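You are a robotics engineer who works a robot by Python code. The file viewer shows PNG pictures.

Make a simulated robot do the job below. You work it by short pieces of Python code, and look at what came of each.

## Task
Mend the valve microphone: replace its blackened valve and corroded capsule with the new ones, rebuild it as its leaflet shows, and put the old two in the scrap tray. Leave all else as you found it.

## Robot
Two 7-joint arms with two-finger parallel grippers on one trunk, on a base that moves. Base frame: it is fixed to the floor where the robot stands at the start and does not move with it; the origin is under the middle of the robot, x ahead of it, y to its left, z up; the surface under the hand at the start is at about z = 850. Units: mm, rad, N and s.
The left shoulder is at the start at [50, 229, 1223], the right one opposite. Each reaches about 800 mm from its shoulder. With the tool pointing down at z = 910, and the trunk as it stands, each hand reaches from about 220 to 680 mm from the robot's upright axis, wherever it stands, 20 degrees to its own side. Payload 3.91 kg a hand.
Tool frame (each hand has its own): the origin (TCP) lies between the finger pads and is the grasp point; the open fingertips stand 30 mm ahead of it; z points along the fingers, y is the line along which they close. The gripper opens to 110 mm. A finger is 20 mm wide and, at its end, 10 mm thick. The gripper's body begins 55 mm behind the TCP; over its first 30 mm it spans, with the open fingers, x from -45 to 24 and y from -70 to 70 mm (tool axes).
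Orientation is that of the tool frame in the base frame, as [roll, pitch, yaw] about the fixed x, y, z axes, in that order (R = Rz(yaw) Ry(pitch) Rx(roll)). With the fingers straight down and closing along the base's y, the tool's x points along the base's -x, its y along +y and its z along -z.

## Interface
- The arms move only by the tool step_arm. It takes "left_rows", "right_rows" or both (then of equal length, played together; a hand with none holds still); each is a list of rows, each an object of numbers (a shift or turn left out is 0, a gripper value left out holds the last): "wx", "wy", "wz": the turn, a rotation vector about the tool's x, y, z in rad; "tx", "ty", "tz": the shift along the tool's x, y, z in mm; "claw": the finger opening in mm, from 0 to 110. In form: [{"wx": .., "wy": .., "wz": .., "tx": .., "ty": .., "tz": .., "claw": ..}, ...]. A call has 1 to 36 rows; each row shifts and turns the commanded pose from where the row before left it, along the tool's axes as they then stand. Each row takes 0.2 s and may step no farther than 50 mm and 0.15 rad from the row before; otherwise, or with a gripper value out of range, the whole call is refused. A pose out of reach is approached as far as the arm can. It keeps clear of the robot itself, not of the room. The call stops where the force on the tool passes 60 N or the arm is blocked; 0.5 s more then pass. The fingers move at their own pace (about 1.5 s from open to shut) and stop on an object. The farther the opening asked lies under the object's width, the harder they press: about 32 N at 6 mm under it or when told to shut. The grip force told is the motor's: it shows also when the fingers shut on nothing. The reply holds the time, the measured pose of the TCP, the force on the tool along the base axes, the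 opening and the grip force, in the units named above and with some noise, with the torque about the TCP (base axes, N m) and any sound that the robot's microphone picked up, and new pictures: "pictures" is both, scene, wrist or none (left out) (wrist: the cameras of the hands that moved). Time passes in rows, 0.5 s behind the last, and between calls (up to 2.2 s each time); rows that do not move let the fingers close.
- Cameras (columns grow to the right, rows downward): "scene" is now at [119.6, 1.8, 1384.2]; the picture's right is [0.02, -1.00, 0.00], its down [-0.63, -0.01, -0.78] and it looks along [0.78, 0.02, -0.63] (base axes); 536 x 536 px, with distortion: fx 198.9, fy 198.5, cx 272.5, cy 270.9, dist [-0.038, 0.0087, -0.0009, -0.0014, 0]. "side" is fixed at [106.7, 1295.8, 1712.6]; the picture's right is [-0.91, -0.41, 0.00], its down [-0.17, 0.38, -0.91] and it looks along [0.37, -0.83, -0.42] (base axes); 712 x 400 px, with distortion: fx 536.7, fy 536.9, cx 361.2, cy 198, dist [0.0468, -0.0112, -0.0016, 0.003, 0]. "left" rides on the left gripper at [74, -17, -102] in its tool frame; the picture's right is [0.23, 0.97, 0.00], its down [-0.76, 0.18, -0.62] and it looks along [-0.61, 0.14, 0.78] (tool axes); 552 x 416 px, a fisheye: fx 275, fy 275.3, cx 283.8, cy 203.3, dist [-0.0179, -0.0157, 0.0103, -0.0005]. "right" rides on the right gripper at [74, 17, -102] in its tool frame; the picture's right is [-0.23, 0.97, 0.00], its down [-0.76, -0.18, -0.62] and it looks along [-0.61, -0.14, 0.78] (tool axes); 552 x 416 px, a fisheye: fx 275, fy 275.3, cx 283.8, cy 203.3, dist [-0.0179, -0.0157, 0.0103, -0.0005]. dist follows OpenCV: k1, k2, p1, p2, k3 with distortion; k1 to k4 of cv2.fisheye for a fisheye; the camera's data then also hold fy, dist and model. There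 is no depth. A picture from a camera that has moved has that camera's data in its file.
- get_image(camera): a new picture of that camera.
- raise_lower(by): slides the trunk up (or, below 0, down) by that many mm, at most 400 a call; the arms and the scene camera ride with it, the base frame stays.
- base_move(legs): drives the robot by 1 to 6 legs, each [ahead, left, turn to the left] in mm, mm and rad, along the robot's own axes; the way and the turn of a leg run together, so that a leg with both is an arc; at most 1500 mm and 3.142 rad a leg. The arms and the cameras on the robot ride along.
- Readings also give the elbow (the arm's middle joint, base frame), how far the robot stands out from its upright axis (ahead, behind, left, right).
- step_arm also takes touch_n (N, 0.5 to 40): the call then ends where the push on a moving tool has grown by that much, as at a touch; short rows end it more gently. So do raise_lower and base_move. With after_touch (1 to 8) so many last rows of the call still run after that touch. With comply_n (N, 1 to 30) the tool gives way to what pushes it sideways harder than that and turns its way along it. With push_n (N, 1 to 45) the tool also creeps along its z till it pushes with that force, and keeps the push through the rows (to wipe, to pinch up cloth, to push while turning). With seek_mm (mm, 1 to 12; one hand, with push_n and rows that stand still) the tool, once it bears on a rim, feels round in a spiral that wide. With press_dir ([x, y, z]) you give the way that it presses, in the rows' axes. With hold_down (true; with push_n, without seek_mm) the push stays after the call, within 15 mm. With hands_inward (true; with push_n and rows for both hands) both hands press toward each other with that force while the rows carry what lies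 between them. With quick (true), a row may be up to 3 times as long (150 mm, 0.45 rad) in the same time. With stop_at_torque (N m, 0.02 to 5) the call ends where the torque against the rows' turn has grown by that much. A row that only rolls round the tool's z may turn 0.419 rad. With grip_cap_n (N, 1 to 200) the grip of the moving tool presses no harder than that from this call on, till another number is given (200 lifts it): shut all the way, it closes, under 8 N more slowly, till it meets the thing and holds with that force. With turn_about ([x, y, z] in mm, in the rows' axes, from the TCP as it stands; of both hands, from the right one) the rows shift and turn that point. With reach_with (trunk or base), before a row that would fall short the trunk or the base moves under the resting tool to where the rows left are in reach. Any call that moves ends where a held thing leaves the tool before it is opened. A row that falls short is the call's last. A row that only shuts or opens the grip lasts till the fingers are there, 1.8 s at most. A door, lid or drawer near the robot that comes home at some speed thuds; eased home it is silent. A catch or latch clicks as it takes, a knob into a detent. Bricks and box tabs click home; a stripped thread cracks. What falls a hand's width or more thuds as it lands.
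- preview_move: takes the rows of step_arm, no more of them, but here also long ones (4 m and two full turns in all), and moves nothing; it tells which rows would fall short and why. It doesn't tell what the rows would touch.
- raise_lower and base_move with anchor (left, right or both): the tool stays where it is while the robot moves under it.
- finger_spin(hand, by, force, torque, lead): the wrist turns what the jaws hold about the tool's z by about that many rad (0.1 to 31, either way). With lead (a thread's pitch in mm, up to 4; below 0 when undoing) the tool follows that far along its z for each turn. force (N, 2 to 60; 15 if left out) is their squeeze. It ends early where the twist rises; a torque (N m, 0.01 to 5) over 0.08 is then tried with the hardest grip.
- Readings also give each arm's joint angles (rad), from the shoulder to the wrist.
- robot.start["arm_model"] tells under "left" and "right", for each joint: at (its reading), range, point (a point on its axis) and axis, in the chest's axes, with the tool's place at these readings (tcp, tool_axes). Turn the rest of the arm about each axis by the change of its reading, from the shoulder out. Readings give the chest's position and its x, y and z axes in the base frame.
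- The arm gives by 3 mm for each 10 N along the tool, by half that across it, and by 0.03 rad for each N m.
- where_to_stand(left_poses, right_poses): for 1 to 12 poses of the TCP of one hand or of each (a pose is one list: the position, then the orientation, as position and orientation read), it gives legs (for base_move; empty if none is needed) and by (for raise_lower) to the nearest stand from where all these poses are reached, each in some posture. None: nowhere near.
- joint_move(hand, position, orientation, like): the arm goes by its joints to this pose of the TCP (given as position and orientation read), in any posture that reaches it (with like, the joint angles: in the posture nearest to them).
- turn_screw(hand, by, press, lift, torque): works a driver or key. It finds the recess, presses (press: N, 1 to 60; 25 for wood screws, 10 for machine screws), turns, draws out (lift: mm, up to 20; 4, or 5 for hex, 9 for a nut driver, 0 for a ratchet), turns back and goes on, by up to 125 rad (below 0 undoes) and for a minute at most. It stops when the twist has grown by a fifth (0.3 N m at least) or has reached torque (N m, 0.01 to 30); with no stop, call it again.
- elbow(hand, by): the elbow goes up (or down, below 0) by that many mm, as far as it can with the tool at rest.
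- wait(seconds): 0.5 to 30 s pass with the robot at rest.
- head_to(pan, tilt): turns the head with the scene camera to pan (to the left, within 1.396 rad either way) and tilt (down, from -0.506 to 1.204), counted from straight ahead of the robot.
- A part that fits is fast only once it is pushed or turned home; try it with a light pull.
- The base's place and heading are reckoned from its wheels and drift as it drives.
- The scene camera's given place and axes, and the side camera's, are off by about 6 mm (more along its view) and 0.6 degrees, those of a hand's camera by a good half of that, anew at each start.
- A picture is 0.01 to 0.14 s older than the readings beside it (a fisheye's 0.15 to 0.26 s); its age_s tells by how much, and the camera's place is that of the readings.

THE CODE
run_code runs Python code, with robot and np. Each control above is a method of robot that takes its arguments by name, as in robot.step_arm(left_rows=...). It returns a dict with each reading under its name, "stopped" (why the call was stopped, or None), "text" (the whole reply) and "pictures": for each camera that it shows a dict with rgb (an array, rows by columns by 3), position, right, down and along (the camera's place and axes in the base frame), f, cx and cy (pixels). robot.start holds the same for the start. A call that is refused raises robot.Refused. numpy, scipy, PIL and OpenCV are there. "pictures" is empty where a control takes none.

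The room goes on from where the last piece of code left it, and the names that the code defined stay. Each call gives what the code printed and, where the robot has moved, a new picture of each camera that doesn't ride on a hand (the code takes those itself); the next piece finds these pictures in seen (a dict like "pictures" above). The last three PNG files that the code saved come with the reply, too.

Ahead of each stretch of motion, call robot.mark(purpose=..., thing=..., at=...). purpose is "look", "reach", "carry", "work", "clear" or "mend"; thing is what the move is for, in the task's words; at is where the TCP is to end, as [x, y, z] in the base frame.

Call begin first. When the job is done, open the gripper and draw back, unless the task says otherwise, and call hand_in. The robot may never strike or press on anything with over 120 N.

Request:
begin()

```text
The code runs in /workdir/runs/start0.
time_s: 0.0
left_position: [406.3, 90.6, 1215.5]
left_orientation: [-3.141, 0.001, -3.14]
left_wrist_force: [0.4, -0.7, -0.4]
left_wrist_torque: [0.0, 0.02, -0.01]
left_gripper_width: 110.0
left_gripper_force: 0.1
left_joint angles: [1.923, 0.515, -1.417, 1.742, -1.201, 1.829, -1.841]
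left_elbow: [312.7, 363.4, 1323.5]
right_position: [527.0, -221.0, 1000.1]
right_orientation: [-3.142, -0.001, 3.14]
right_wrist_force: [-0.4, 0.0, 0.0]
right_wrist_torque: [0.0, 0.02, 0.01]
right_gripper_width: 110.1
right_gripper_force: 0.1
right_joint angles: [0.951, 0.483, -0.667, 1.482, 0.911, -2.011, 0.59]
right_elbow: [287.7, -361.7, 1073.2]
trunk travel left (down, up): [-443.0, 60.0]
robot x, y, heading: [-1.9, -3.0, -0.003]
stands out: [574.0, 295.0, 426.0, 436.0]
chest position: [-0.1, -0.3, 1223.5]
chest axes: [[1.0, 0.0, 0.0], [0.0, 1.0, 0.0], [0.0, 0.0, 1.0]]
head pan, tilt: [0.019, 0.679]
at 0 s; pictures: scene, side
```

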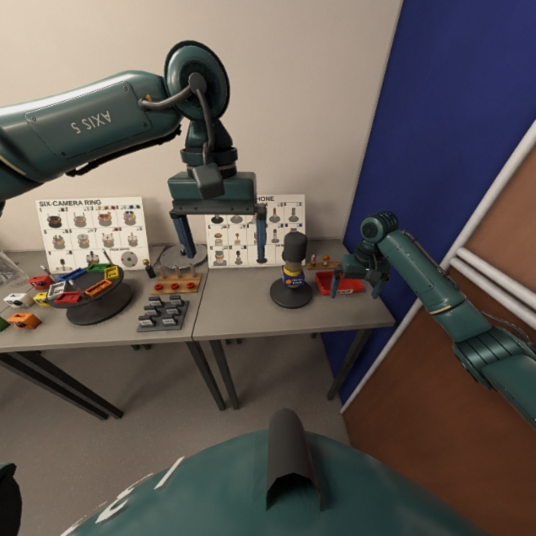

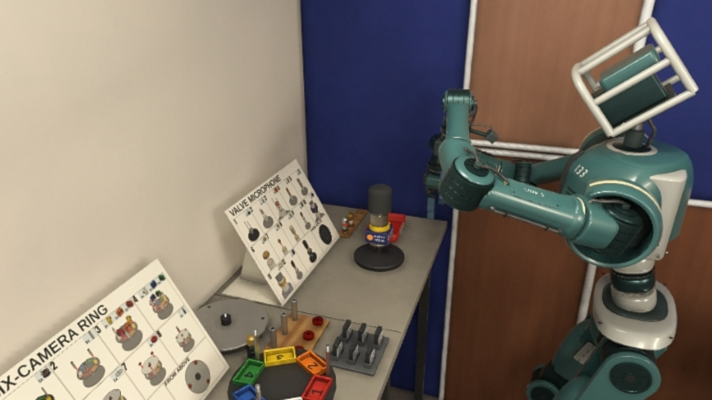

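```python
from PIL import Image
import cv2, json
print(robot.start.keys())
print(robot.start['arm_model'])
def save(p,name,crop=None,scale=1):
    im=Image.fromarray(p['rgb'].astype('uint8'))
    if crop: im=im.crop(crop)
    if scale!=1: im=im.resize((int(im.width*scale),int(im.height*scale)),Image.LANCZOS)
    im.save(name)
P={}
for c in ['left','right','scene','side']:
    r=robot.get_image(camera=c)
    P[c]=r['pictures'][c]
    print(c,{k:v for k,v in P[c].items() if k!='rgb'})
save(P['left'],'l.png',scale=2);save(P['right'],'r.png',scale=2)
save(P['scene'],'s.png',crop=(180,170,400,340),scale=5)
```

```text
dict_keys(['stopped', 'text', 'time_s', 'left_position', 'left_orientation', 'left_wrist_force', 'left_wrist_torque', 'left_gripper_width', 'left_gripper_force', 'left_joint angles', 'left_elbow', 'right_position', 'right_orientation', 'right_wrist_force', 'right_wrist_torque', 'right_gripper_width', 'right_gripper_force', 'right_joint angles', 'right_elbow', 'trunk travel left (down, up)', 'robot x, y, heading', 'stands out', 'chest position', 'chest axes', 'head pan, tilt', 'pictures', 'arm_model'])
{'left': {'at': [1.92318, 0.514, -1.41756, 1.74131, -1.20148, 1.82858, -1.84045], 'range': [[-1.15192, 2.96706], [-0.40143, 2.56563], [-2.56563, 2.56563], [0.03491, 2.51327], [-2.86234, 2.86234], [-2.00713, 2.00713], [-3.00197, 3.00197]], 'point': [[50.0, 164.6, 0.0], [50.0, 229.0, 0.0], [126.0, 274.7, 28.0], [311.4, 364.2, 99.4], [353.7, 281.6, 130.9], [406.5, 91.5, 183.0], [406.5, 91.5, 128.0]], 'axis': [[0.0, -1.0, 0.0], [-0.3452, 0.0, 0.9385], [-0.8172, -0.4917, -0.3005], [0.4116, -0.133, -0.9016], [-0.2588, 0.9315, -0.2555], [0.9635, 0.2677, 0.0001], [-0.0002, 0.0005, 1.0]], 'slides': [False, False, False, False, False, False, False], 'tcp': [406.6, 91.4, -7.0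], 'tool_axes': [[-1.0, -0.0013, -0.0002], [-0.0013, 1.0, -0.0005], [0.0002, -0.0005, -1.0]]}, 'right': {'at': [0.95103, 0.48346, -0.66619, 1.48126, 0.91141, -2.00992, 0.58992], 'range': [[-1.15192, 2.96706], [-0.40143, 2.56563], [-2.56563, 2.56563], [0.03491, 2.51327], [-2.86234, 2.86234], [-2.00713, 2.00713], [-3.00197, 3.00197]], 'point': [[50.0, -164.6, 0.0], [50.0, -229.0, 0.0], [117.0, -272.2, -47.8], [287.2, -362.2, -150.0], [372.6, -324.1, -120.2], [526.0, -221.4, -33.5], [526.0, -221.4, -88.5]], 'axis': [[0.0, -1.0, 0.0], [-0.5808, 0.0, -0.814], [0.7207, -0.4649, -0.5142], [0.0614, -0.6961, 0.7154], [0.7521, 0.5034, 0.4253], [0.5562, -0.831, 0.0], [0.0001, 0.0, -1.0]], 'slides': [False, False, False, False, False, False, False], 'tcp': [526.0, -221.4, -223.5], 'tool_axes': [[-1.0, 0.0, -0.0001], [0.0, 1.0, 0.0], [0.0001, 0.0, -1.0]]}}
left {'position': array([ 333.5,   75. , 1317.9]), 'right': array([-0.23  ,  0.9731,  0.0011]), 'down': array([0.7609, 0.1791, 0.6236]), 'along': array([ 0.6067,  0.1443, -0.7817]), 'f': 275.0, 'cx': 283.8, 'cy': 203.3, 'fy': 275.3, 'dist': array([-0.0179, -0.0157,  0.0103, -0.0005]), 'model': 'fisheye', 'age_s': 0.178}
right {'position': array([ 451.8, -204.4, 1102.1]), 'right': array([0.2279, 0.9737, 0.0017]), 'down': array([ 0.7608, -0.179 ,  0.6239]), 'along': array([ 0.6077, -0.1408, -0.7815]), 'f': 275.0, 'cx': 283.8, 'cy': 203.3, 'fy': 275.3, 'dist': array([-0.0179, -0.0157,  0.0103, -0.0005]), 'model': 'fisheye', 'age_s': 0.252}
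scene {'position': array([ 119.6,    1.8, 1384.2]), 'right': array([ 0.0198, -0.9998,  0.    ]), 'down': array([-0.6272, -0.0124, -0.7788]), 'along': array([ 0.7786,  0.0154, -0.6273]), 'f': 198.9, 'cx': 272.5, 'cy': 270.9, 'fy': 198.5, 'dist': array([-0.038 ,  0.0087, -0.0009, -0.0014,  0.    ]), 'model': 'radial', 'age_s': 0.039}
side {'position': array([ 106.7, 1295.8, 1712.6]), 'right': array([-0.9133, -0.4073,  0.    ]), 'down': array([-0.1695,  0.38  , -0.9093]), 'along': array([ 0.3704, -0.8305, -0.4161]), 'f': 536.7, 'cx': 361.2, 'cy': 198.0, 'fy': 536.9, 'dist': array([ 0.0468, -0.0112, -0.0016,  0.003 ,  0.    ]), 'model': 'radial', 'age_s': 0.047}
at 0 s; pictures: l.png, r.png, s.png
```

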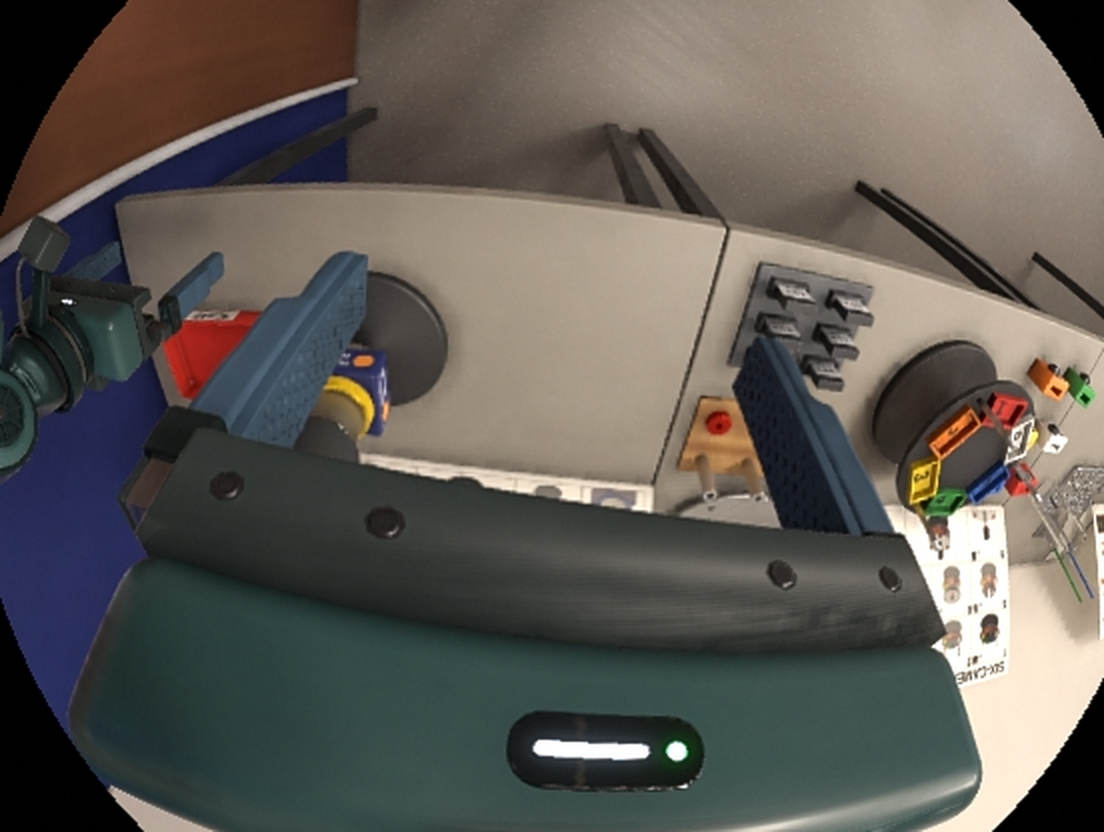

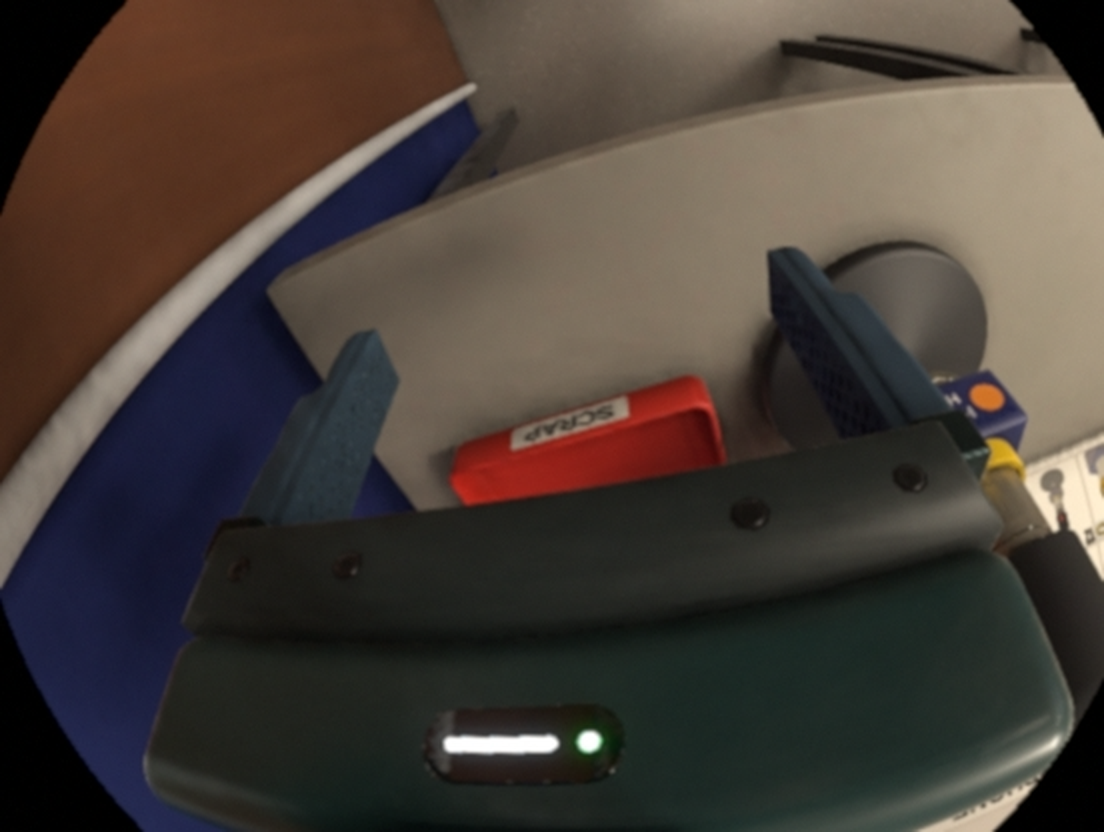

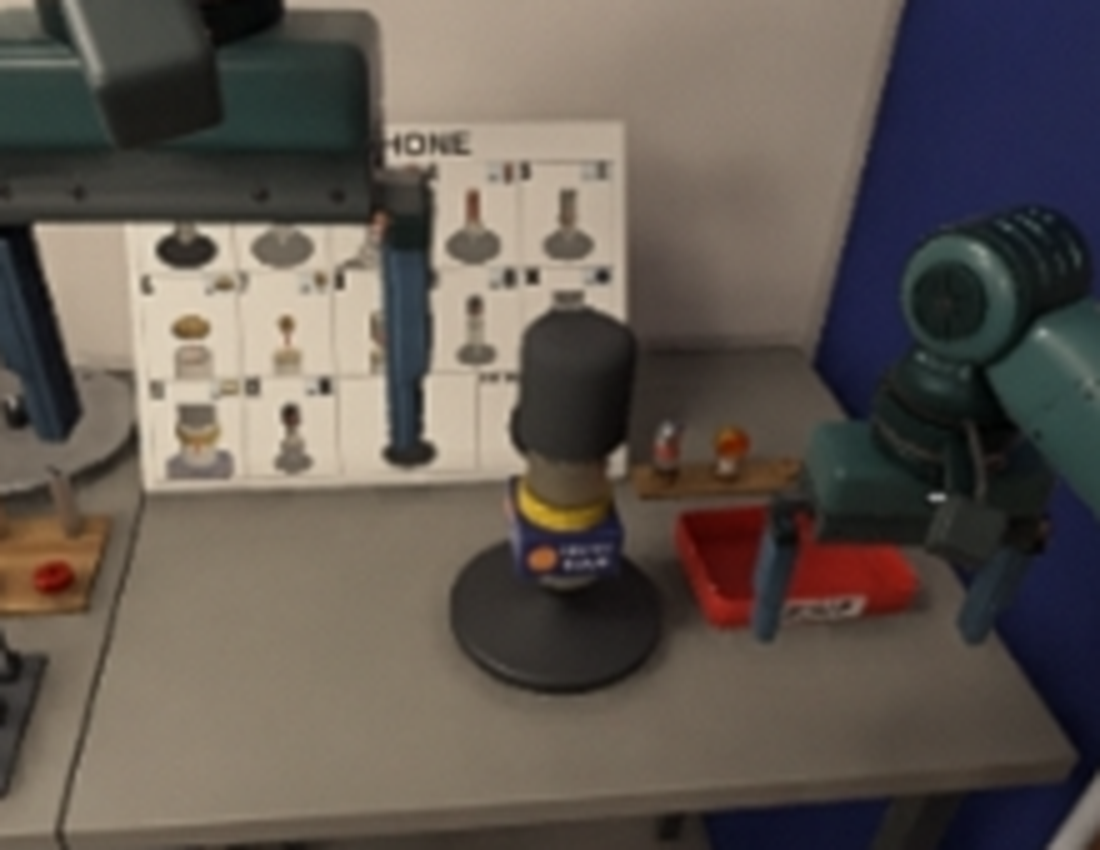

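```python
def stack(cam,n=8):
    a=[robot.get_image(camera=cam)['pictures'][cam] for i in range(n)]
    p=dict(a[-1]); p['rgb']=np.mean([x['rgb'].astype(float) for x in a],0).round().astype('uint8')
    for k in ['position','right','down','along']:
        p[k]=np.mean([np.array(x[k]) for x in a],0)
    return p
S0=stack('side');C0=stack('scene')
save(S0,'side.png',crop=(215,150,455,320),scale=6)
def ray(p,u,v):
    K=np.array([[p['f'],0,p['cx']],[0,p['fy'],p['cy']],[0,0,1]],float)
    pts=np.array([[[u,v]]],float)
    if p['model']=='fisheye':
        x=cv2.fisheye.undistortPoints(pts,K,np.array(p['dist'],float))[0,0]
    else:
        x=cv2.undistortPointsIter(pts,K,np.array(p['dist'],float),None,None,(3,100,1e-9))[0,0]
    d=x[0]*np.array(p['right'])+x[1]*np.array(p['down'])+np.array(p['along'])
    return np.array(p['position'],float),d/np.linalg.norm(d)
def onz(p,u,v,z):
    o,d=ray(p,u,v); return o+d*(z-o[2])/d[2]
def proj(p,X):
    X=np.atleast_2d(np.array(X,float))-np.array(p['position'])
    c=np.stack([X@p['right'],X@p['down'],X@p['along']],1)
    K=np.array([[p['f'],0,p['cx']],[0,p['fy'],p['cy']],[0,0,1]],float)
    if p['model']=='fisheye':
        r=np.hypot(c[:,0],c[:,1]); th=np.arctan2(r,c[:,2]); k=p['dist']
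        td=th*(1+k[0]*th**2+k[1]*th**4+k[2]*th**6+k[3]*th**8)
        r=np.maximum(r,1e-9)
        return np.stack([p['f']*td*c[:,0]/r+p['cx'],p['fy']*td*c[:,1]/r+p['cy']],1)
    return cv2.projectPoints(c,np.zeros(3),np.zeros(3),K,np.array(p['dist'],float))[0][:,0]
def tri(obs):
    A=np.zeros((3,3));b=np.zeros(3);rs=[]
    for p,u,v in obs:
        o,d=ray(p,u,v);M=np.eye(3)-np.outer(d,d);A+=M;b+=M@o;rs.append((o,M))
    X=np.linalg.solve(A,b)
    return X,[round(float(np.linalg.norm(M@(X-o))),1) for o,M in rs]
print('mic base',tri([(C0,291,292),(S0,379,257)]))
print('mic top',tri([(C0,296,235),(S0,379.5,187)]))
print('leaf TR',tri([(C0,305,194.4),(S0,296,159)]))
print('leaf BL',tri([(C0,209,268),(S0,283,305)]))
print('table corner',tri([(C0,395,322),(S0,447,222)]))
print('valve',onz(C0,313,263,865),'caps',onz(C0,326,263,865))
for uv in [(316,272),(322,295),(364,291),(340,270)]: print(onz(C0,*uv,865))
```

```text
mic base (array([651.98032097, -56.6154646 , 847.08541279]), [5.3, 5.3])
mic top (array([ 653.06483037,  -57.21565046, 1087.45051054]), [6.1, 6.1])
leaf TR (array([ 969.75266045, -116.65765547, 1107.74110396]), [6.5, 6.5])
leaf BL (array([787.69442197, 290.47810009, 852.7895812 ]), [3.8, 3.8])
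table corner (array([ 529.85585007, -403.71721022,  832.33508551]), [4.3, 4.3])
valve [ 822.84344862 -162.05704079  865.        ] caps [ 824.01688028 -219.43943467  865.        ]
[ 760.26178419 -165.82195008  865.        ]
[ 627.86989457 -167.84040388  865.        ]
[ 650.88350279 -329.07274507  865.        ]
[ 775.55815505 -269.3556957   865.        ]
at 0 s; pictures: side.png
```

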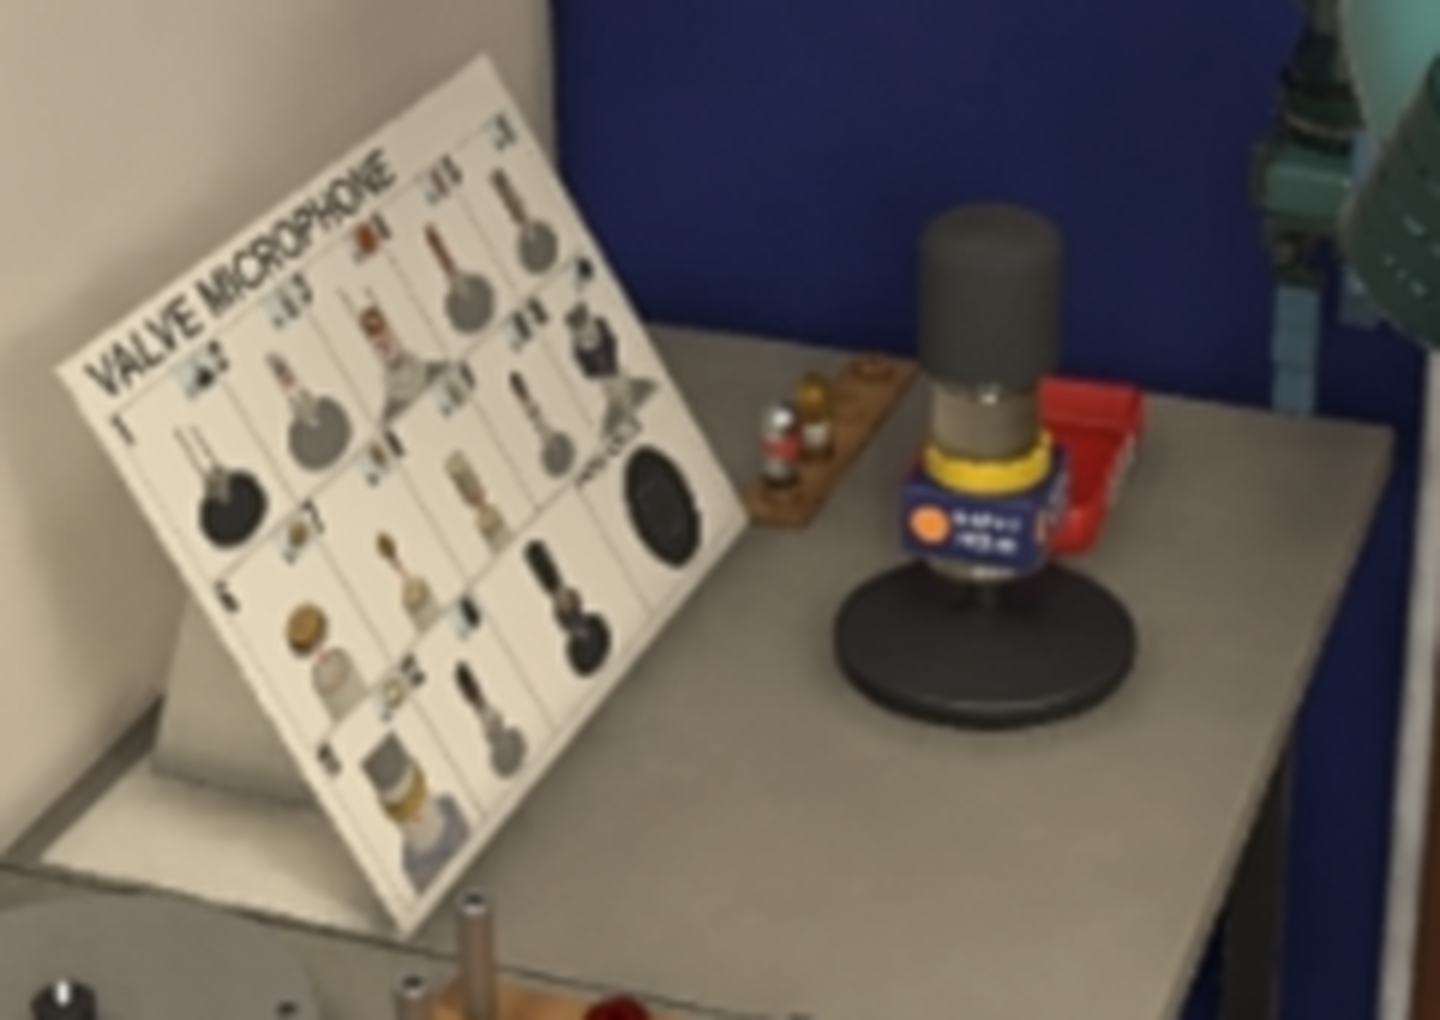

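```python
save(C0,'s.png',scale=2)
for n,uv in dict(a=(342,412),b=(352,440),c=(322,342),leg1=(330,398),leg2=(237,407),leg3=(222,408)).items(): print(n,onz(C0,*uv,0).round())
for n,uv in dict(fr=(395,322),fl=(192,337),br=(341,239),bl=(207,244)).items(): print(n,onz(C0,*uv,850).round())
print(onz(P['right'],237,45,0),onz(P['left'],178,40,0))
print(robot.start['text'])
```

```text
a [ 500. -406.    0.]
b [ 367. -430.    0.]
c [ 968. -364.    0.]
leg1 [ 576. -349.    0.]
leg2 [517. 224.   0.]
leg3 [510. 313.   0.]
fr [ 522. -394.  850.]
fl [456. 254. 850.]
br [1064. -349.  850.]
bl [998. 358. 850.]
[ 506.19942436 -400.93521939    0.        ] [ 504.59468851 -400.79613546    0.        ]
time_s: 0.0
left_position: [406.3, 90.6, 1215.5]
left_orientation: [-3.141, 0.001, -3.14]
left_wrist_force: [0.4, -0.7, -0.4]
left_wrist_torque: [0.0, 0.02, -0.01]
left_gripper_width: 110.0
left_gripper_force: 0.1
left_joint angles: [1.923, 0.515, -1.417, 1.742, -1.201, 1.829, -1.841]
left_elbow: [312.7, 363.4, 1323.5]
right_position: [527.0, -221.0, 1000.1]
right_orientation: [-3.142, -0.001, 3.14]
right_wrist_force: [-0.4, 0.0, 0.0]
right_wrist_torque: [0.0, 0.02, 0.01]
right_gripper_width: 110.1
right_gripper_force: 0.1
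right_joint angles: [0.951, 0.483, -0.667, 1.482, 0.911, -2.011, 0.59]
right_elbow: [287.7, -361.7, 1073.2]
trunk travel left (down, up): [-443.0, 60.0]
robot x, y, heading: [-1.9, -3.0, -0.003]
stands out: [574.0, 295.0, 426.0, 436.0]
chest position: [-0.1, -0.3, 1223.5]
chest axes: [[1.0, 0.0, 0.0], [0.0, 1.0, 0.0], [0.0, 0.0, 1.0]]
head pan, tilt: [0.019, 0.679]
at 0 s; pictures: s.png
```

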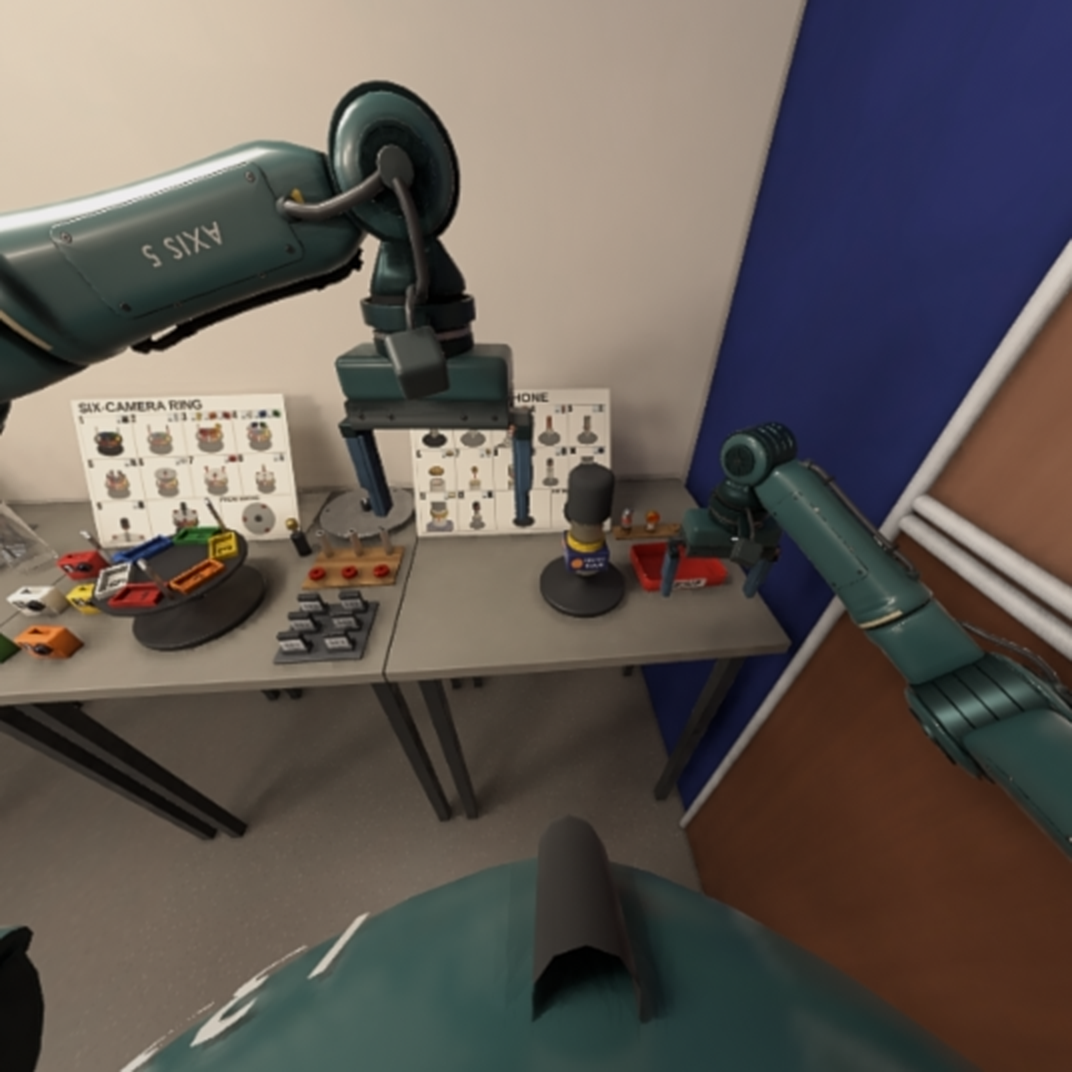

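```python
from scipy.spatial.transform import Rotation as Rot, Slerp
np.set_printoptions(precision=2,suppress=True,linewidth=160)
r=robot.get_image(camera='left'); print(r.keys()); print(r['text'])
a=np.array([robot.get_image(camera='left')['pictures']['left']['position'] for i in range(8)]);print(a.std(0),a.mean(0))
def Rm(o): return Rot.from_euler('xyz',o).as_matrix()
def Rdown(yaw=0,pitch=0,roll=0):
    # yaw about base z; pitch>0 tips the fingers forward (away from camera side)
    return Rot.from_euler('z',yaw).as_matrix()@Rot.from_euler('y',-pitch).as_matrix()@Rot.from_euler('x',roll).as_matrix()@np.diag([-1.,1,-1])
def eul(R): return Rot.from_matrix(R).as_euler('xyz')
print(robot.where_to_stand(left_poses=[[652,-57,1200,*eul(Rdown(-0.5))],[652,-57,900,*eul(Rdown(-0.5))],[560,180,880,*eul(Rdown(0))]],right_poses=[[824,-219,890,*eul(Rdown())],[824,-162,890,*eul(Rdown())],[652,-57,1000,*eul(Rdown())]])['text'])
print(robot.preview_move(right_rows=[dict(tx=200,ty=-30,tz=-50)])['text'])
```

```text
dict_keys(['stopped', 'text', 'taken', 'pictures'])
taken
[0. 0. 0.] [ 333.5   75.  1317.9]
legs: [[300.0, -75.0, 0.0], [0.0, 0.0, 0.262]]
by: 0.0
every row is in reach
at 0 s; pictures: scene, side
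```

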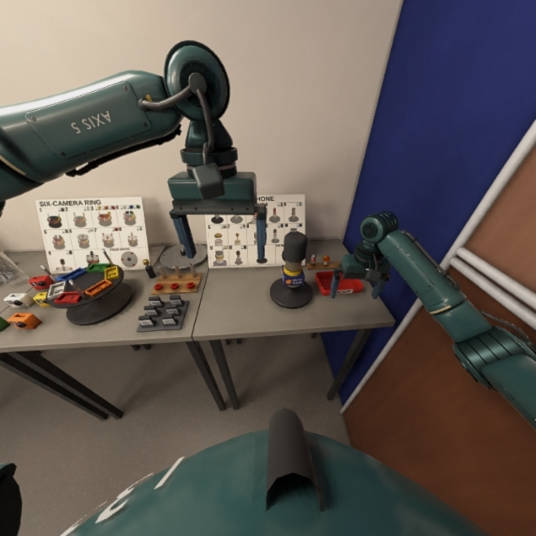

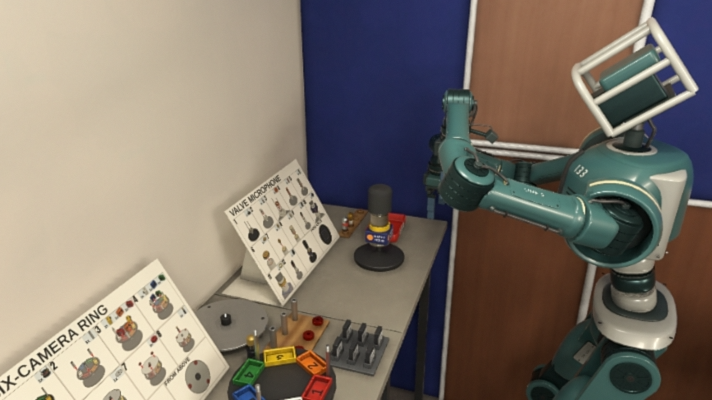

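```python
from scipy.optimize import least_squares
AM=robot.start['arm_model']
def fk(hand,q,full=False):
    m=AM[hand];R=np.eye(3);t=np.zeros(3);pts=[]
    for i in range(7):
        a=np.array(m['axis'][i],float);a/=np.linalg.norm(a);p=np.array(m['point'][i],float)
        pts.append(R@p+t)
        Ri=Rot.from_rotvec(a*(q[i]-m['at'][i])).as_matrix()
        t=R@(p-Ri@p)+t;R=R@Ri
    T=np.array(m['tool_axes']).T
    out=(R@np.array(m['tcp'])+t,R@T)
    return out+(np.array(pts),) if full else out
def ik(hand,p,R,q0,w=0.5):
    rg=np.array(AM[hand]['range']);q0=np.clip(q0,rg[:,0]+.031,rg[:,1]-.031)
    def f(q):
        a,B=fk(hand,q)
        return np.r_[a-p,200*Rot.from_matrix(B@R.T).as_rotvec(),w*(q-q0)]
    s=least_squares(f,q0,bounds=(rg[:,0]+.03,rg[:,1]-.03),max_nfev=60)
    return s.x,np.linalg.norm(s.fun[:6])
def chest(p,R,st):
    Z=Rot.from_euler('z',st[2]).as_matrix()
    return Z.T@(np.array(p,float)-[st[0],st[1],st[3]]),Z.T@R
qL=np.array(AM['left']['at']);qR=np.array(AM['right']['at'])
for st in [(230,90,0,1223),(270,70,0,1223),(270,70,0,1170),(280,80,-0.15,1200)]:
    print(st)
    for h,p,R in [('left',[652,-57,1200],Rdown(-.5)),('left',[652,-57,900],Rdown(-.5)),('left',[652,-57,1050],Rdown(0.1)),('left',[560,180,880],Rdown(0)),('left',[824,-219,890],Rdown(-0.8)),('right',[824,-219,890],Rdown()),('right',[824,-162,890],Rdown()),('right',[652,-57,1100],Rdown()),('right',[560,-200,1000],Rdown())]:
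        pc,Rc=chest(p,R,st)
        q,e=ik(h,pc,Rc,qL if h=='left' else qR)
        print(' ',h,p,round(e,1),q,(fk(h,q,True)[2][3]+[st[0],st[1],st[3]]).round())
```

```text
(230, 90, 0, 1223)
  left [652, -57, 1200] 0.0 [ 1.92 -0.26 -1.46  1.   -1.3   1.77 -2.34] [ 556.  221. 1326.]
  left [652, -57, 900] 0.0 [ 1.39 -0.26 -1.81  1.07 -1.63  1.32 -2.29] [ 570.  222. 1166.]
  left [652, -57, 1050] 0.0 [ 1.67 -0.21 -1.64  1.18 -1.45  1.53 -1.66] [ 577.  234. 1251.]
  left [560, 180, 880] 0.0 [ 1.31  0.57 -1.83  2.06 -1.96  1.34 -1.57] [ 541.  470. 1148.]
  left [824, -219, 890] 146.2 [ 1.26 -0.37 -1.57  0.65 -1.87  0.96 -2.89] [ 548.  188. 1136.]
  right [824, -219, 890] 0.0 [ 0.99  0.45 -0.73  0.89  0.83 -1.62  0.19] [ 526. -262. 1079.]
  right [824, -162, 890] 0.0 [ 0.99  0.37 -0.76  0.93  0.81 -1.64  0.31] [ 533. -239. 1073.]
  right [652, -57, 1100] 0.0 [ 1.34  0.63 -1.06  1.9   1.51 -1.98  1.21] [ 536. -308. 1173.]
  right [560, -200, 1000] 0.0 [ 0.48  1.09 -0.45  2.29  1.29 -1.9   0.89] [ 366. -410. 1098.]
(270, 70, 0, 1223)
  left [652, -57, 1200] 0.0 [ 1.92 -0.15 -1.42  1.27 -1.26  1.75 -2.17] [ 605.  234. 1329.]
  left [652, -57, 900] 0.0 [ 1.4  -0.16 -1.82  1.33 -1.68  1.32 -2.12] [ 618.  232. 1167.]
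  left [652, -57, 1050] 0.0 [ 1.68 -0.12 -1.63  1.43 -1.46  1.52 -1.5 ] [ 624.  242. 1254.]
  left [560, 180, 880] 0.0 [ 1.27  0.65 -1.85  2.22 -2.05  1.36 -1.49] [ 565.  472. 1141.]
  left [824, -219, 890] 116.5 [ 1.25 -0.37 -1.57  0.69 -1.88  1.05 -2.85] [ 587.  168. 1134.]
  right [824, -219, 890] 0.0 [ 0.86  0.53 -0.71  1.19  0.85 -1.7   0.34] [ 537. -305. 1056.]
  right [824, -162, 890] 0.0 [ 0.87  0.44 -0.75  1.21  0.82 -1.72  0.45] [ 548. -278. 1050.]
  right [652, -57, 1100] 0.0 [ 1.34  0.61 -1.07  2.04  1.56 -1.98  1.37] [ 578. -323. 1172.]
  right [560, -200, 1000] 0.0 [ 0.42  1.12 -0.45  2.45  1.32 -1.89  1.02] [ 395. -435. 1101.]
(270, 70, 0, 1170)
  left [652, -57, 1200] 0.0 [ 2.01 -0.18 -1.37  1.15 -1.21  1.84 -2.22] [ 591.  224. 1302.]
  left [652, -57, 900] 0.0 [ 1.5  -0.14 -1.75  1.39 -1.61  1.39 -2.1 ] [ 623.  237. 1144.]
  left [652, -57, 1050] 0.0 [ 1.78 -0.12 -1.57  1.4  -1.37  1.58 -1.52] [ 619.  242. 1232.]
  left [560, 180, 880] 0.0 [ 1.38  0.67 -1.78  2.3  -1.9   1.43 -1.47] [ 570.  477. 1118.]
  left [824, -219, 890] 110.8 [ 1.36 -0.37 -1.57  0.72 -1.79  1.12 -2.83] [ 595.  168. 1110.]
  right [824, -219, 890] 0.0 [ 0.92  0.56 -0.68  1.27  0.88 -1.82  0.37] [ 545. -312. 1019.]
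  right [824, -162, 890] 0.0 [ 0.93  0.46 -0.72  1.29  0.85 -1.84  0.48] [ 557. -284. 1013.]
  right [652, -57, 1100] 0.0 [ 1.53  0.62 -1.12  1.98  1.72 -1.98  1.39] [ 584. -323. 1169.]
  right [560, -200, 1000] 0.0 [ 0.66  1.14 -0.46  2.45  1.53 -1.98  1.1 ] [ 418. -437. 1072.]
(280, 80, -0.15, 1200)
  left [652, -57, 1200] 0.0 [ 1.95 -0.01 -1.4   1.38 -1.22  1.79 -2.03] [ 617.  287. 1317.]
  left [652, -57, 900] 0.0 [ 1.44  0.01 -1.78  1.51 -1.69  1.36 -1.96] [ 637.  292. 1156.]
  left [652, -57, 1050] 0.0 [ 1.72  0.03 -1.6   1.57 -1.42  1.54 -1.36] [ 637.  299. 1245.]
  left [560, 180, 880] 0.0 [ 1.27  0.79 -1.83  2.38 -2.06  1.41 -1.33] [ 550.  516. 1127.]
  left [824, -219, 890] 80.2 [ 1.32 -0.37 -1.57  0.56 -1.79  1.16 -2.84] [ 603.  178. 1131.]
  right [824, -219, 890] 0.0 [ 0.99  0.36 -0.79  1.06  0.83 -1.72  0.28] [ 584. -244. 1049.]
  right [824, -162, 890] 0.0 [ 0.99  0.27 -0.82  1.09  0.8  -1.74  0.38] [ 590. -217. 1044.]
  right [652, -57, 1100] 0.0 [ 1.44  0.46 -1.12  1.93  1.59 -1.98  1.3 ] [ 614. -271. 1171.]
  right [560, -200, 1000] 0.0 [ 0.74  0.98 -0.68  2.36  1.37 -1.98  0.99] [ 466. -399. 1075.]
at 0 s; pictures: none, as the robot has not moved
```

```python
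BL=tri([(C0,209,268),(S0,282.5,305.5)])[0];BR=tri([(C0,305.5,265.5),(S0,339.5,236.5)])[0];TR=tri([(C0,305,194.4),(S0,296,159)])[0]
TL=BL+TR-BR;print(BL,BR,TR,TL,proj(S0,TL))
ex=(BR-BL)/np.linalg.norm(BR-BL);ey=(TR-BR);ey-=ex*(ex@ey);ey/=np.linalg.norm(ey);en=np.cross(ex,ey);LC=(BL+TR)/2
print(ex,ey,en,np.linalg.norm(BR-BL),np.linalg.norm(TR-BR))
CAM={'left':dict(p=np.array([74,-17,-102.]),r=[0.23,0.973,0],d=[-0.761,0.18,-0.6235],a=[-0.6067,0.1435,0.7817]),'right':dict(p=np.array([74,17,-102.]),r=[-0.23,0.973,0],d=[-0.761,-0.18,-0.6235],a=[-0.6067,-0.1435,0.7817])}
def vcam(h,p,R):
    c=CAM[h];d=dict(P[h]);d.update(position=p+R@c['p'],right=R@c['r'],down=R@c['d'],along=R@c['a']);return d
for st in [(0,0,0,1223),(230,120,0,1223)]:
  for cam,pitch,yaw in [((700,110,1150),0.55,0.0),((660,110,1130),0.6,0),((700,110,1080),0.6,0),((640,110,1130),0.7,0)]:
    R=Rdown(yaw,pitch);p=np.array(cam)-R@CAM['left']['p']
    q,e=ik('left',*chest(p,R,st),qL)
    v=vcam('left',p,R)
    print(st,cam,p.round(),round(e,1),'tip clearance',((p+R@[0,0,30]-LC)@en).round(),proj(v,[TL,TR,BL,BR,LC,(TL+TR)/2,(BL+BR)/2]).round().tolist())
```

```text
[789.06 291.16 851.45] [ 825.15 -130.64  843.81] [ 969.75 -116.66 1107.74] [ 933.66  305.14 1115.38] [[224.06 208.26]]
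[ 0.09 -1.   -0.02] [0.48 0.03 0.88] [-0.87 -0.08  0.48] 423.4115979491001 301.2727645648206
(0, 0, 0, 1223) (700, 110, 1150) [ 816.  127. 1102.] 50.6 tip clearance 85.0 [[424.0, 277.0], [52.0, 209.0], [453.0, 15.0], [105.0, -28.0], [242.0, 84.0], [218.0, 250.0], [271.0, -39.0]]
(0, 0, 0, 1223) (660, 110, 1130) [ 779.  127. 1088.] 14.7 tip clearance 110.0 [[403.0, 286.0], [66.0, 222.0], [446.0, 35.0], [103.0, -9.0], [237.0, 113.0], [219.0, 261.0], [265.0, -16.0]]
(0, 0, 0, 1223) (700, 110, 1080) [ 819.  127. 1038.] 47.5 tip clearance 51.0 [[419.0, 331.0], [41.0, 256.0], [478.0, 40.0], [73.0, -12.0], [226.0, 137.0], [209.0, 311.0], [261.0, -30.0]]
(0, 0, 0, 1223) (640, 110, 1130) [ 762.  127. 1100.] 0.0 tip clearance 129.0 [[397.0, 263.0], [78.0, 201.0], [446.0, 25.0], [109.0, -21.0], [242.0, 97.0], [224.0, 235.0], [268.0, -28.0]]
(230, 120, 0, 1223) (700, 110, 1150) [ 816.  127. 1102.] 0.0 tip clearance 85.0 [[424.0, 277.0], [52.0, 209.0], [453.0, 15.0], [105.0, -28.0], [242.0, 84.0], [218.0, 250.0], [271.0, -39.0]]
(230, 120, 0, 1223) (660, 110, 1130) [ 779.  127. 1088.] 0.0 tip clearance 110.0 [[403.0, 286.0], [66.0, 222.0], [446.0, 35.0], [103.0, -9.0], [237.0, 113.0], [219.0, 261.0], [265.0, -16.0]]
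(230, 120, 0, 1223) (700, 110, 1080) [ 819.  127. 1038.] 0.0 tip clearance 51.0 [[419.0, 331.0], [41.0, 256.0], [478.0, 40.0], [73.0, -12.0], [226.0, 137.0], [209.0, 311.0], [261.0, -30.0]]
(230, 120, 0, 1223) (640, 110, 1130) [ 762.  127. 1100.] 0.0 tip clearance 129.0 [[397.0, 263.0], [78.0, 201.0], [446.0, 25.0], [109.0, -21.0], [242.0, 97.0], [224.0, 235.0], [268.0, -28.0]]
at 0 s; pictures: none, as the robot has not moved
```

```python
LAST=dict(robot.start)
CMD={h:(np.array(LAST[h+'_position'],float),Rm(LAST[h+'_orientation'])) for h in ['left','right']}
def meas(h,r=None):
    r=r or LAST
    return np.array(r[h+'_position'],float),Rm(r[h+'_orientation'])
def sync(h): CMD[h]=meas(h)
def plan(h,wps,v=40,w=0.12,blend=25,n=None,ease=True):
    # wps: list of (p,R or None); returns sampled poses along a corner-rounded path
    p0,R0=CMD[h];Ps=[p0];Rs=[R0]
    for p,R in wps:
        Ps.append(np.array(p,float));Rs.append(Rs[-1] if R is None else R)
    Ps=np.array(Ps);RR=Rot.from_matrix(np.array(Rs))
    vs=np.broadcast_to(v,len(wps))
    seg=np.array([max(np.linalg.norm(Ps[i+1]-Ps[i])/vs[i],(RR[i+1]*RR[i].inv()).magnitude()/w,1e-6) for i in range(len(wps))])
    s=np.r_[0,np.cumsum(seg)];T=s[-1];sl=Slerp(s,RR)
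    def lin(t): return np.array([np.interp(t,s,Ps[:,k]) for k in range(3)])
    def pos(t):
        for i in range(1,len(s)-1):
            la=np.linalg.norm(Ps[i]-Ps[i-1]);lb=np.linalg.norm(Ps[i+1]-Ps[i])
            a=seg[i-1]*min(.5,blend/max(la,1e-6));b=seg[i]*min(.5,blend/max(lb,1e-6))
            if s[i]-a<t<s[i]+b:
                u=(t-s[i]+a)/(a+b)
                return (1-u)**2*lin(s[i]-a)+2*u*(1-u)*Ps[i]+u*u*lin(s[i]+b)
        return lin(t)
    if n is None: n=max(1,int(np.ceil(T+(2 if ease and T>1.5 else 0))))
    vel=np.ones(n)
    if ease and n>=4: vel[[0,-1]]=0.3;vel[[1,-2]]=0.7
    ts=np.minimum(np.cumsum(vel)/vel.sum()*T,T)
    return [(pos(t),sl([t]).as_matrix()[0]) for t in ts]
def torows(h,poses,claw=None,claw_at=0):
    p,R=CMD[h];rows=[]
    for i,(q,Q) in enumerate(poses):
        t=R.T@(q-p);w=Rot.from_matrix(R.T@Q).as_rotvec()
        d=dict(tx=float(t[0]),ty=float(t[1]),tz=float(t[2]),wx=float(w[0]),wy=float(w[1]),wz=float(w[2]))
        if claw is not None and i>=claw_at: d['claw']=float(claw)
        rows.append(d);p,R=q,Q
    return rows
def report(r,hs=('left','right')):
    global LAST
    LAST=r
    if r.get('stopped'): print('STOPPED:',r['stopped'])
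    for h in hs:
        p,R=meas(h,r)
        print(h,'p',p,'err',p-CMD[h][0],'rot',(Rot.from_matrix(R@CMD[h][1].T).as_rotvec()*1000).round(),'F',r[h+'_wrist_force'],'T',r[h+'_wrist_torque'],'w',r[h+'_gripper_width'],'g',r[h+'_gripper_force'],'elb',r[h+'_elbow'])
    known=('time_s','left_','right_','trunk travel','robot x','stands out','chest','head pan')
    ex_=[l for l in r['text'].split('\n') if not l.startswith(known)]
    if ex_: print('  >>',' | '.join(ex_))
def go(h,wps,claw=None,claw_at=0,v=40,w=0.12,blend=25,n=None,ease=True,hold=0,check=True,**kw):
    poses=plan(h,wps,v,w,blend,n,ease);poses+= [poses[-1]]*hold
    rows=torows(h,poses,claw,claw_at)
    if check and len(rows)<=36:
        t=robot.preview_move(**{h+'_rows':rows})['text']
        if 'every row is in reach' not in t: raise Exception(t)
    for i in range(0,len(rows),36):
        r=robot.step_arm(**{h+'_rows':rows[i:i+36]},**kw)
        if r.get('stopped'): break
    CMD[h]=poses[-1]
    report(r,[h])
    if r.get('stopped'): sync(h)
    return r
R=Rdown(-0.08,0.95);p=np.array([665,110,1125])-R@CAM['left']['p']
v=vcam('left',p,R);print(p,proj(v,[TL,TR,BL,BR,LC,(TL+TR)/2,(BL+BR)/2]).round().tolist(),ik('left',*chest(p,R,(0,0,0,1223)),qL))
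robot.mark(purpose='look',thing='leaflet',at=p.tolist())
r=go('left',[(p,R)])
A1=stack('left');save(A1,'l.png',scale=2)
```

```text
[ 791.97  116.88 1125.86] [[438.0, 215.0], [100.0, 146.0], [502.0, -34.0], [118.0, -81.0], [276.0, 26.0], [256.0, 174.0], [300.0, -103.0]] (array([ 1.65,  0.11, -1.79,  0.57, -1.84,  0.67, -2.52]), np.float64(0.006649253112603982))
left p [ 790.8  116.4 1124.3] err [-1.17 -0.48 -1.56] rot [-1.  2.  0.] F [-0.4, -0.7, -0.5] T [0.03, 0.0, -0.01] w 110.0 g 0.0 elb [360.7, 245.4, 1235.6]
  >> left joints allow a turn about the tool's z of: [0.524, -5.76]
at 3 s; pictures: scene, side, l.png
```

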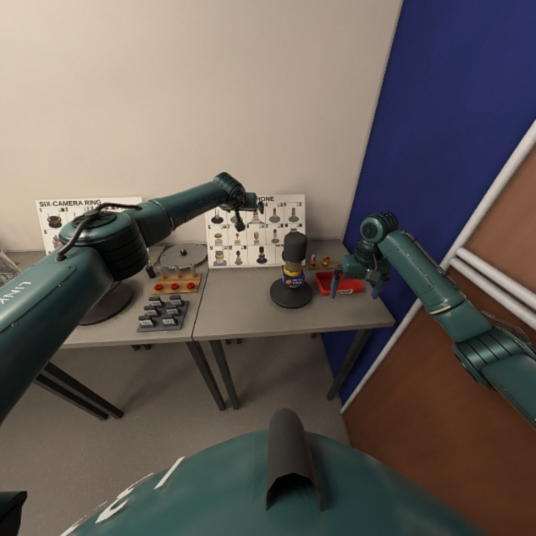

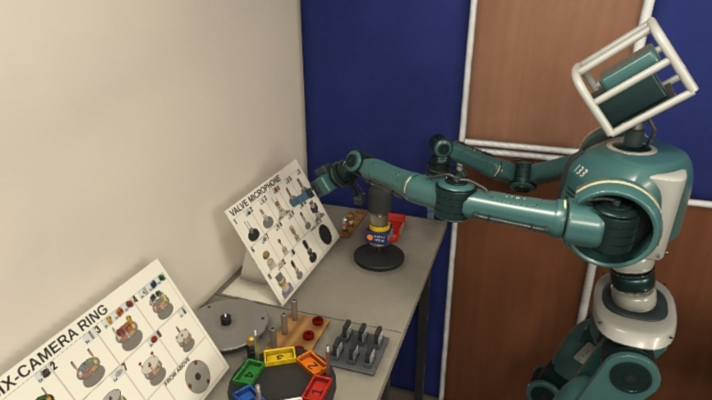

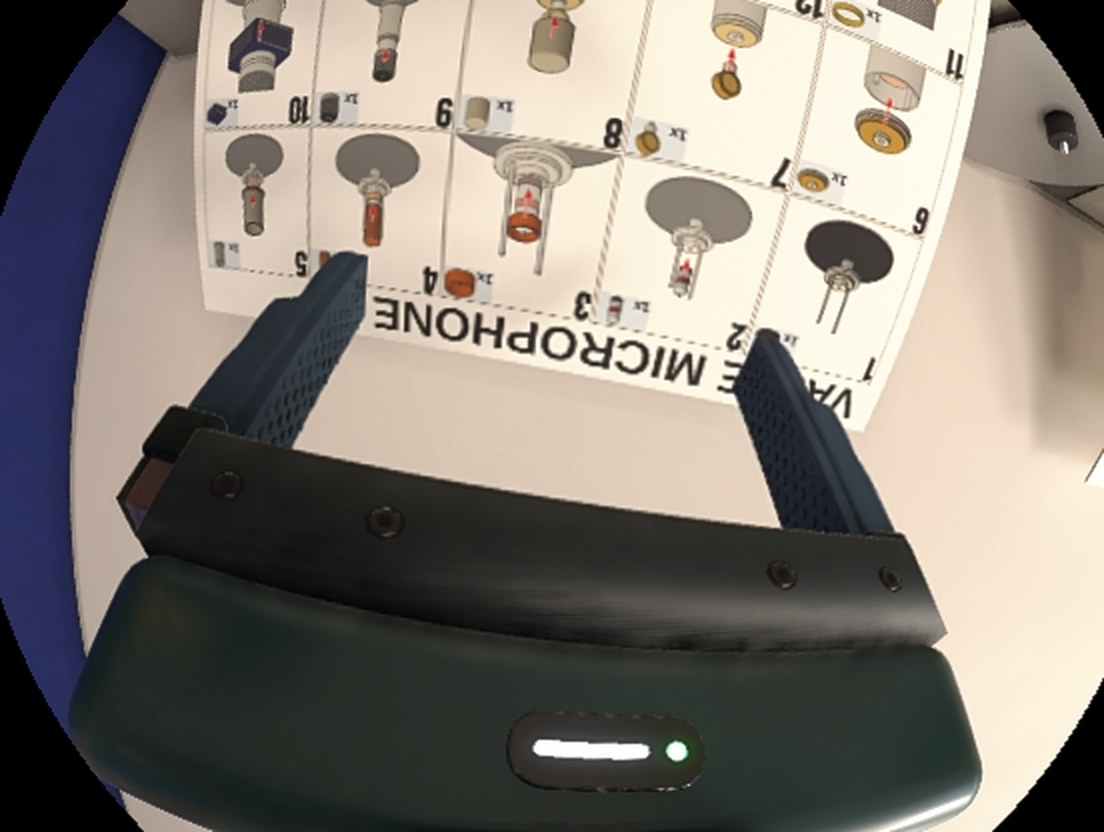

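```python
def rect(p,o,ax,ay,w,h,s):
    # plane patch: origin o top-left, ax right, ay down, w,h in mm, s px/mm
    U,V=np.meshgrid(np.arange(int(w*s))/s,np.arange(int(h*s))/s)
    X=o+U[...,None]*ax+V[...,None]*ay
    uv=proj(p,X.reshape(-1,3)).reshape(U.shape+(2,)).astype('float32')
    return cv2.remap(p['rgb'],uv[...,0],uv[...,1],cv2.INTER_LANCZOS4)
im=rect(A1,TL-ex*15+ey*0,ex,-ey,455,230,6.5)
Image.fromarray(im[:,:1600]).save('a.png');Image.fromarray(im[:,1350:]).save('b.png')
```

```text
at 3 s; pictures: a.png, b.png
```

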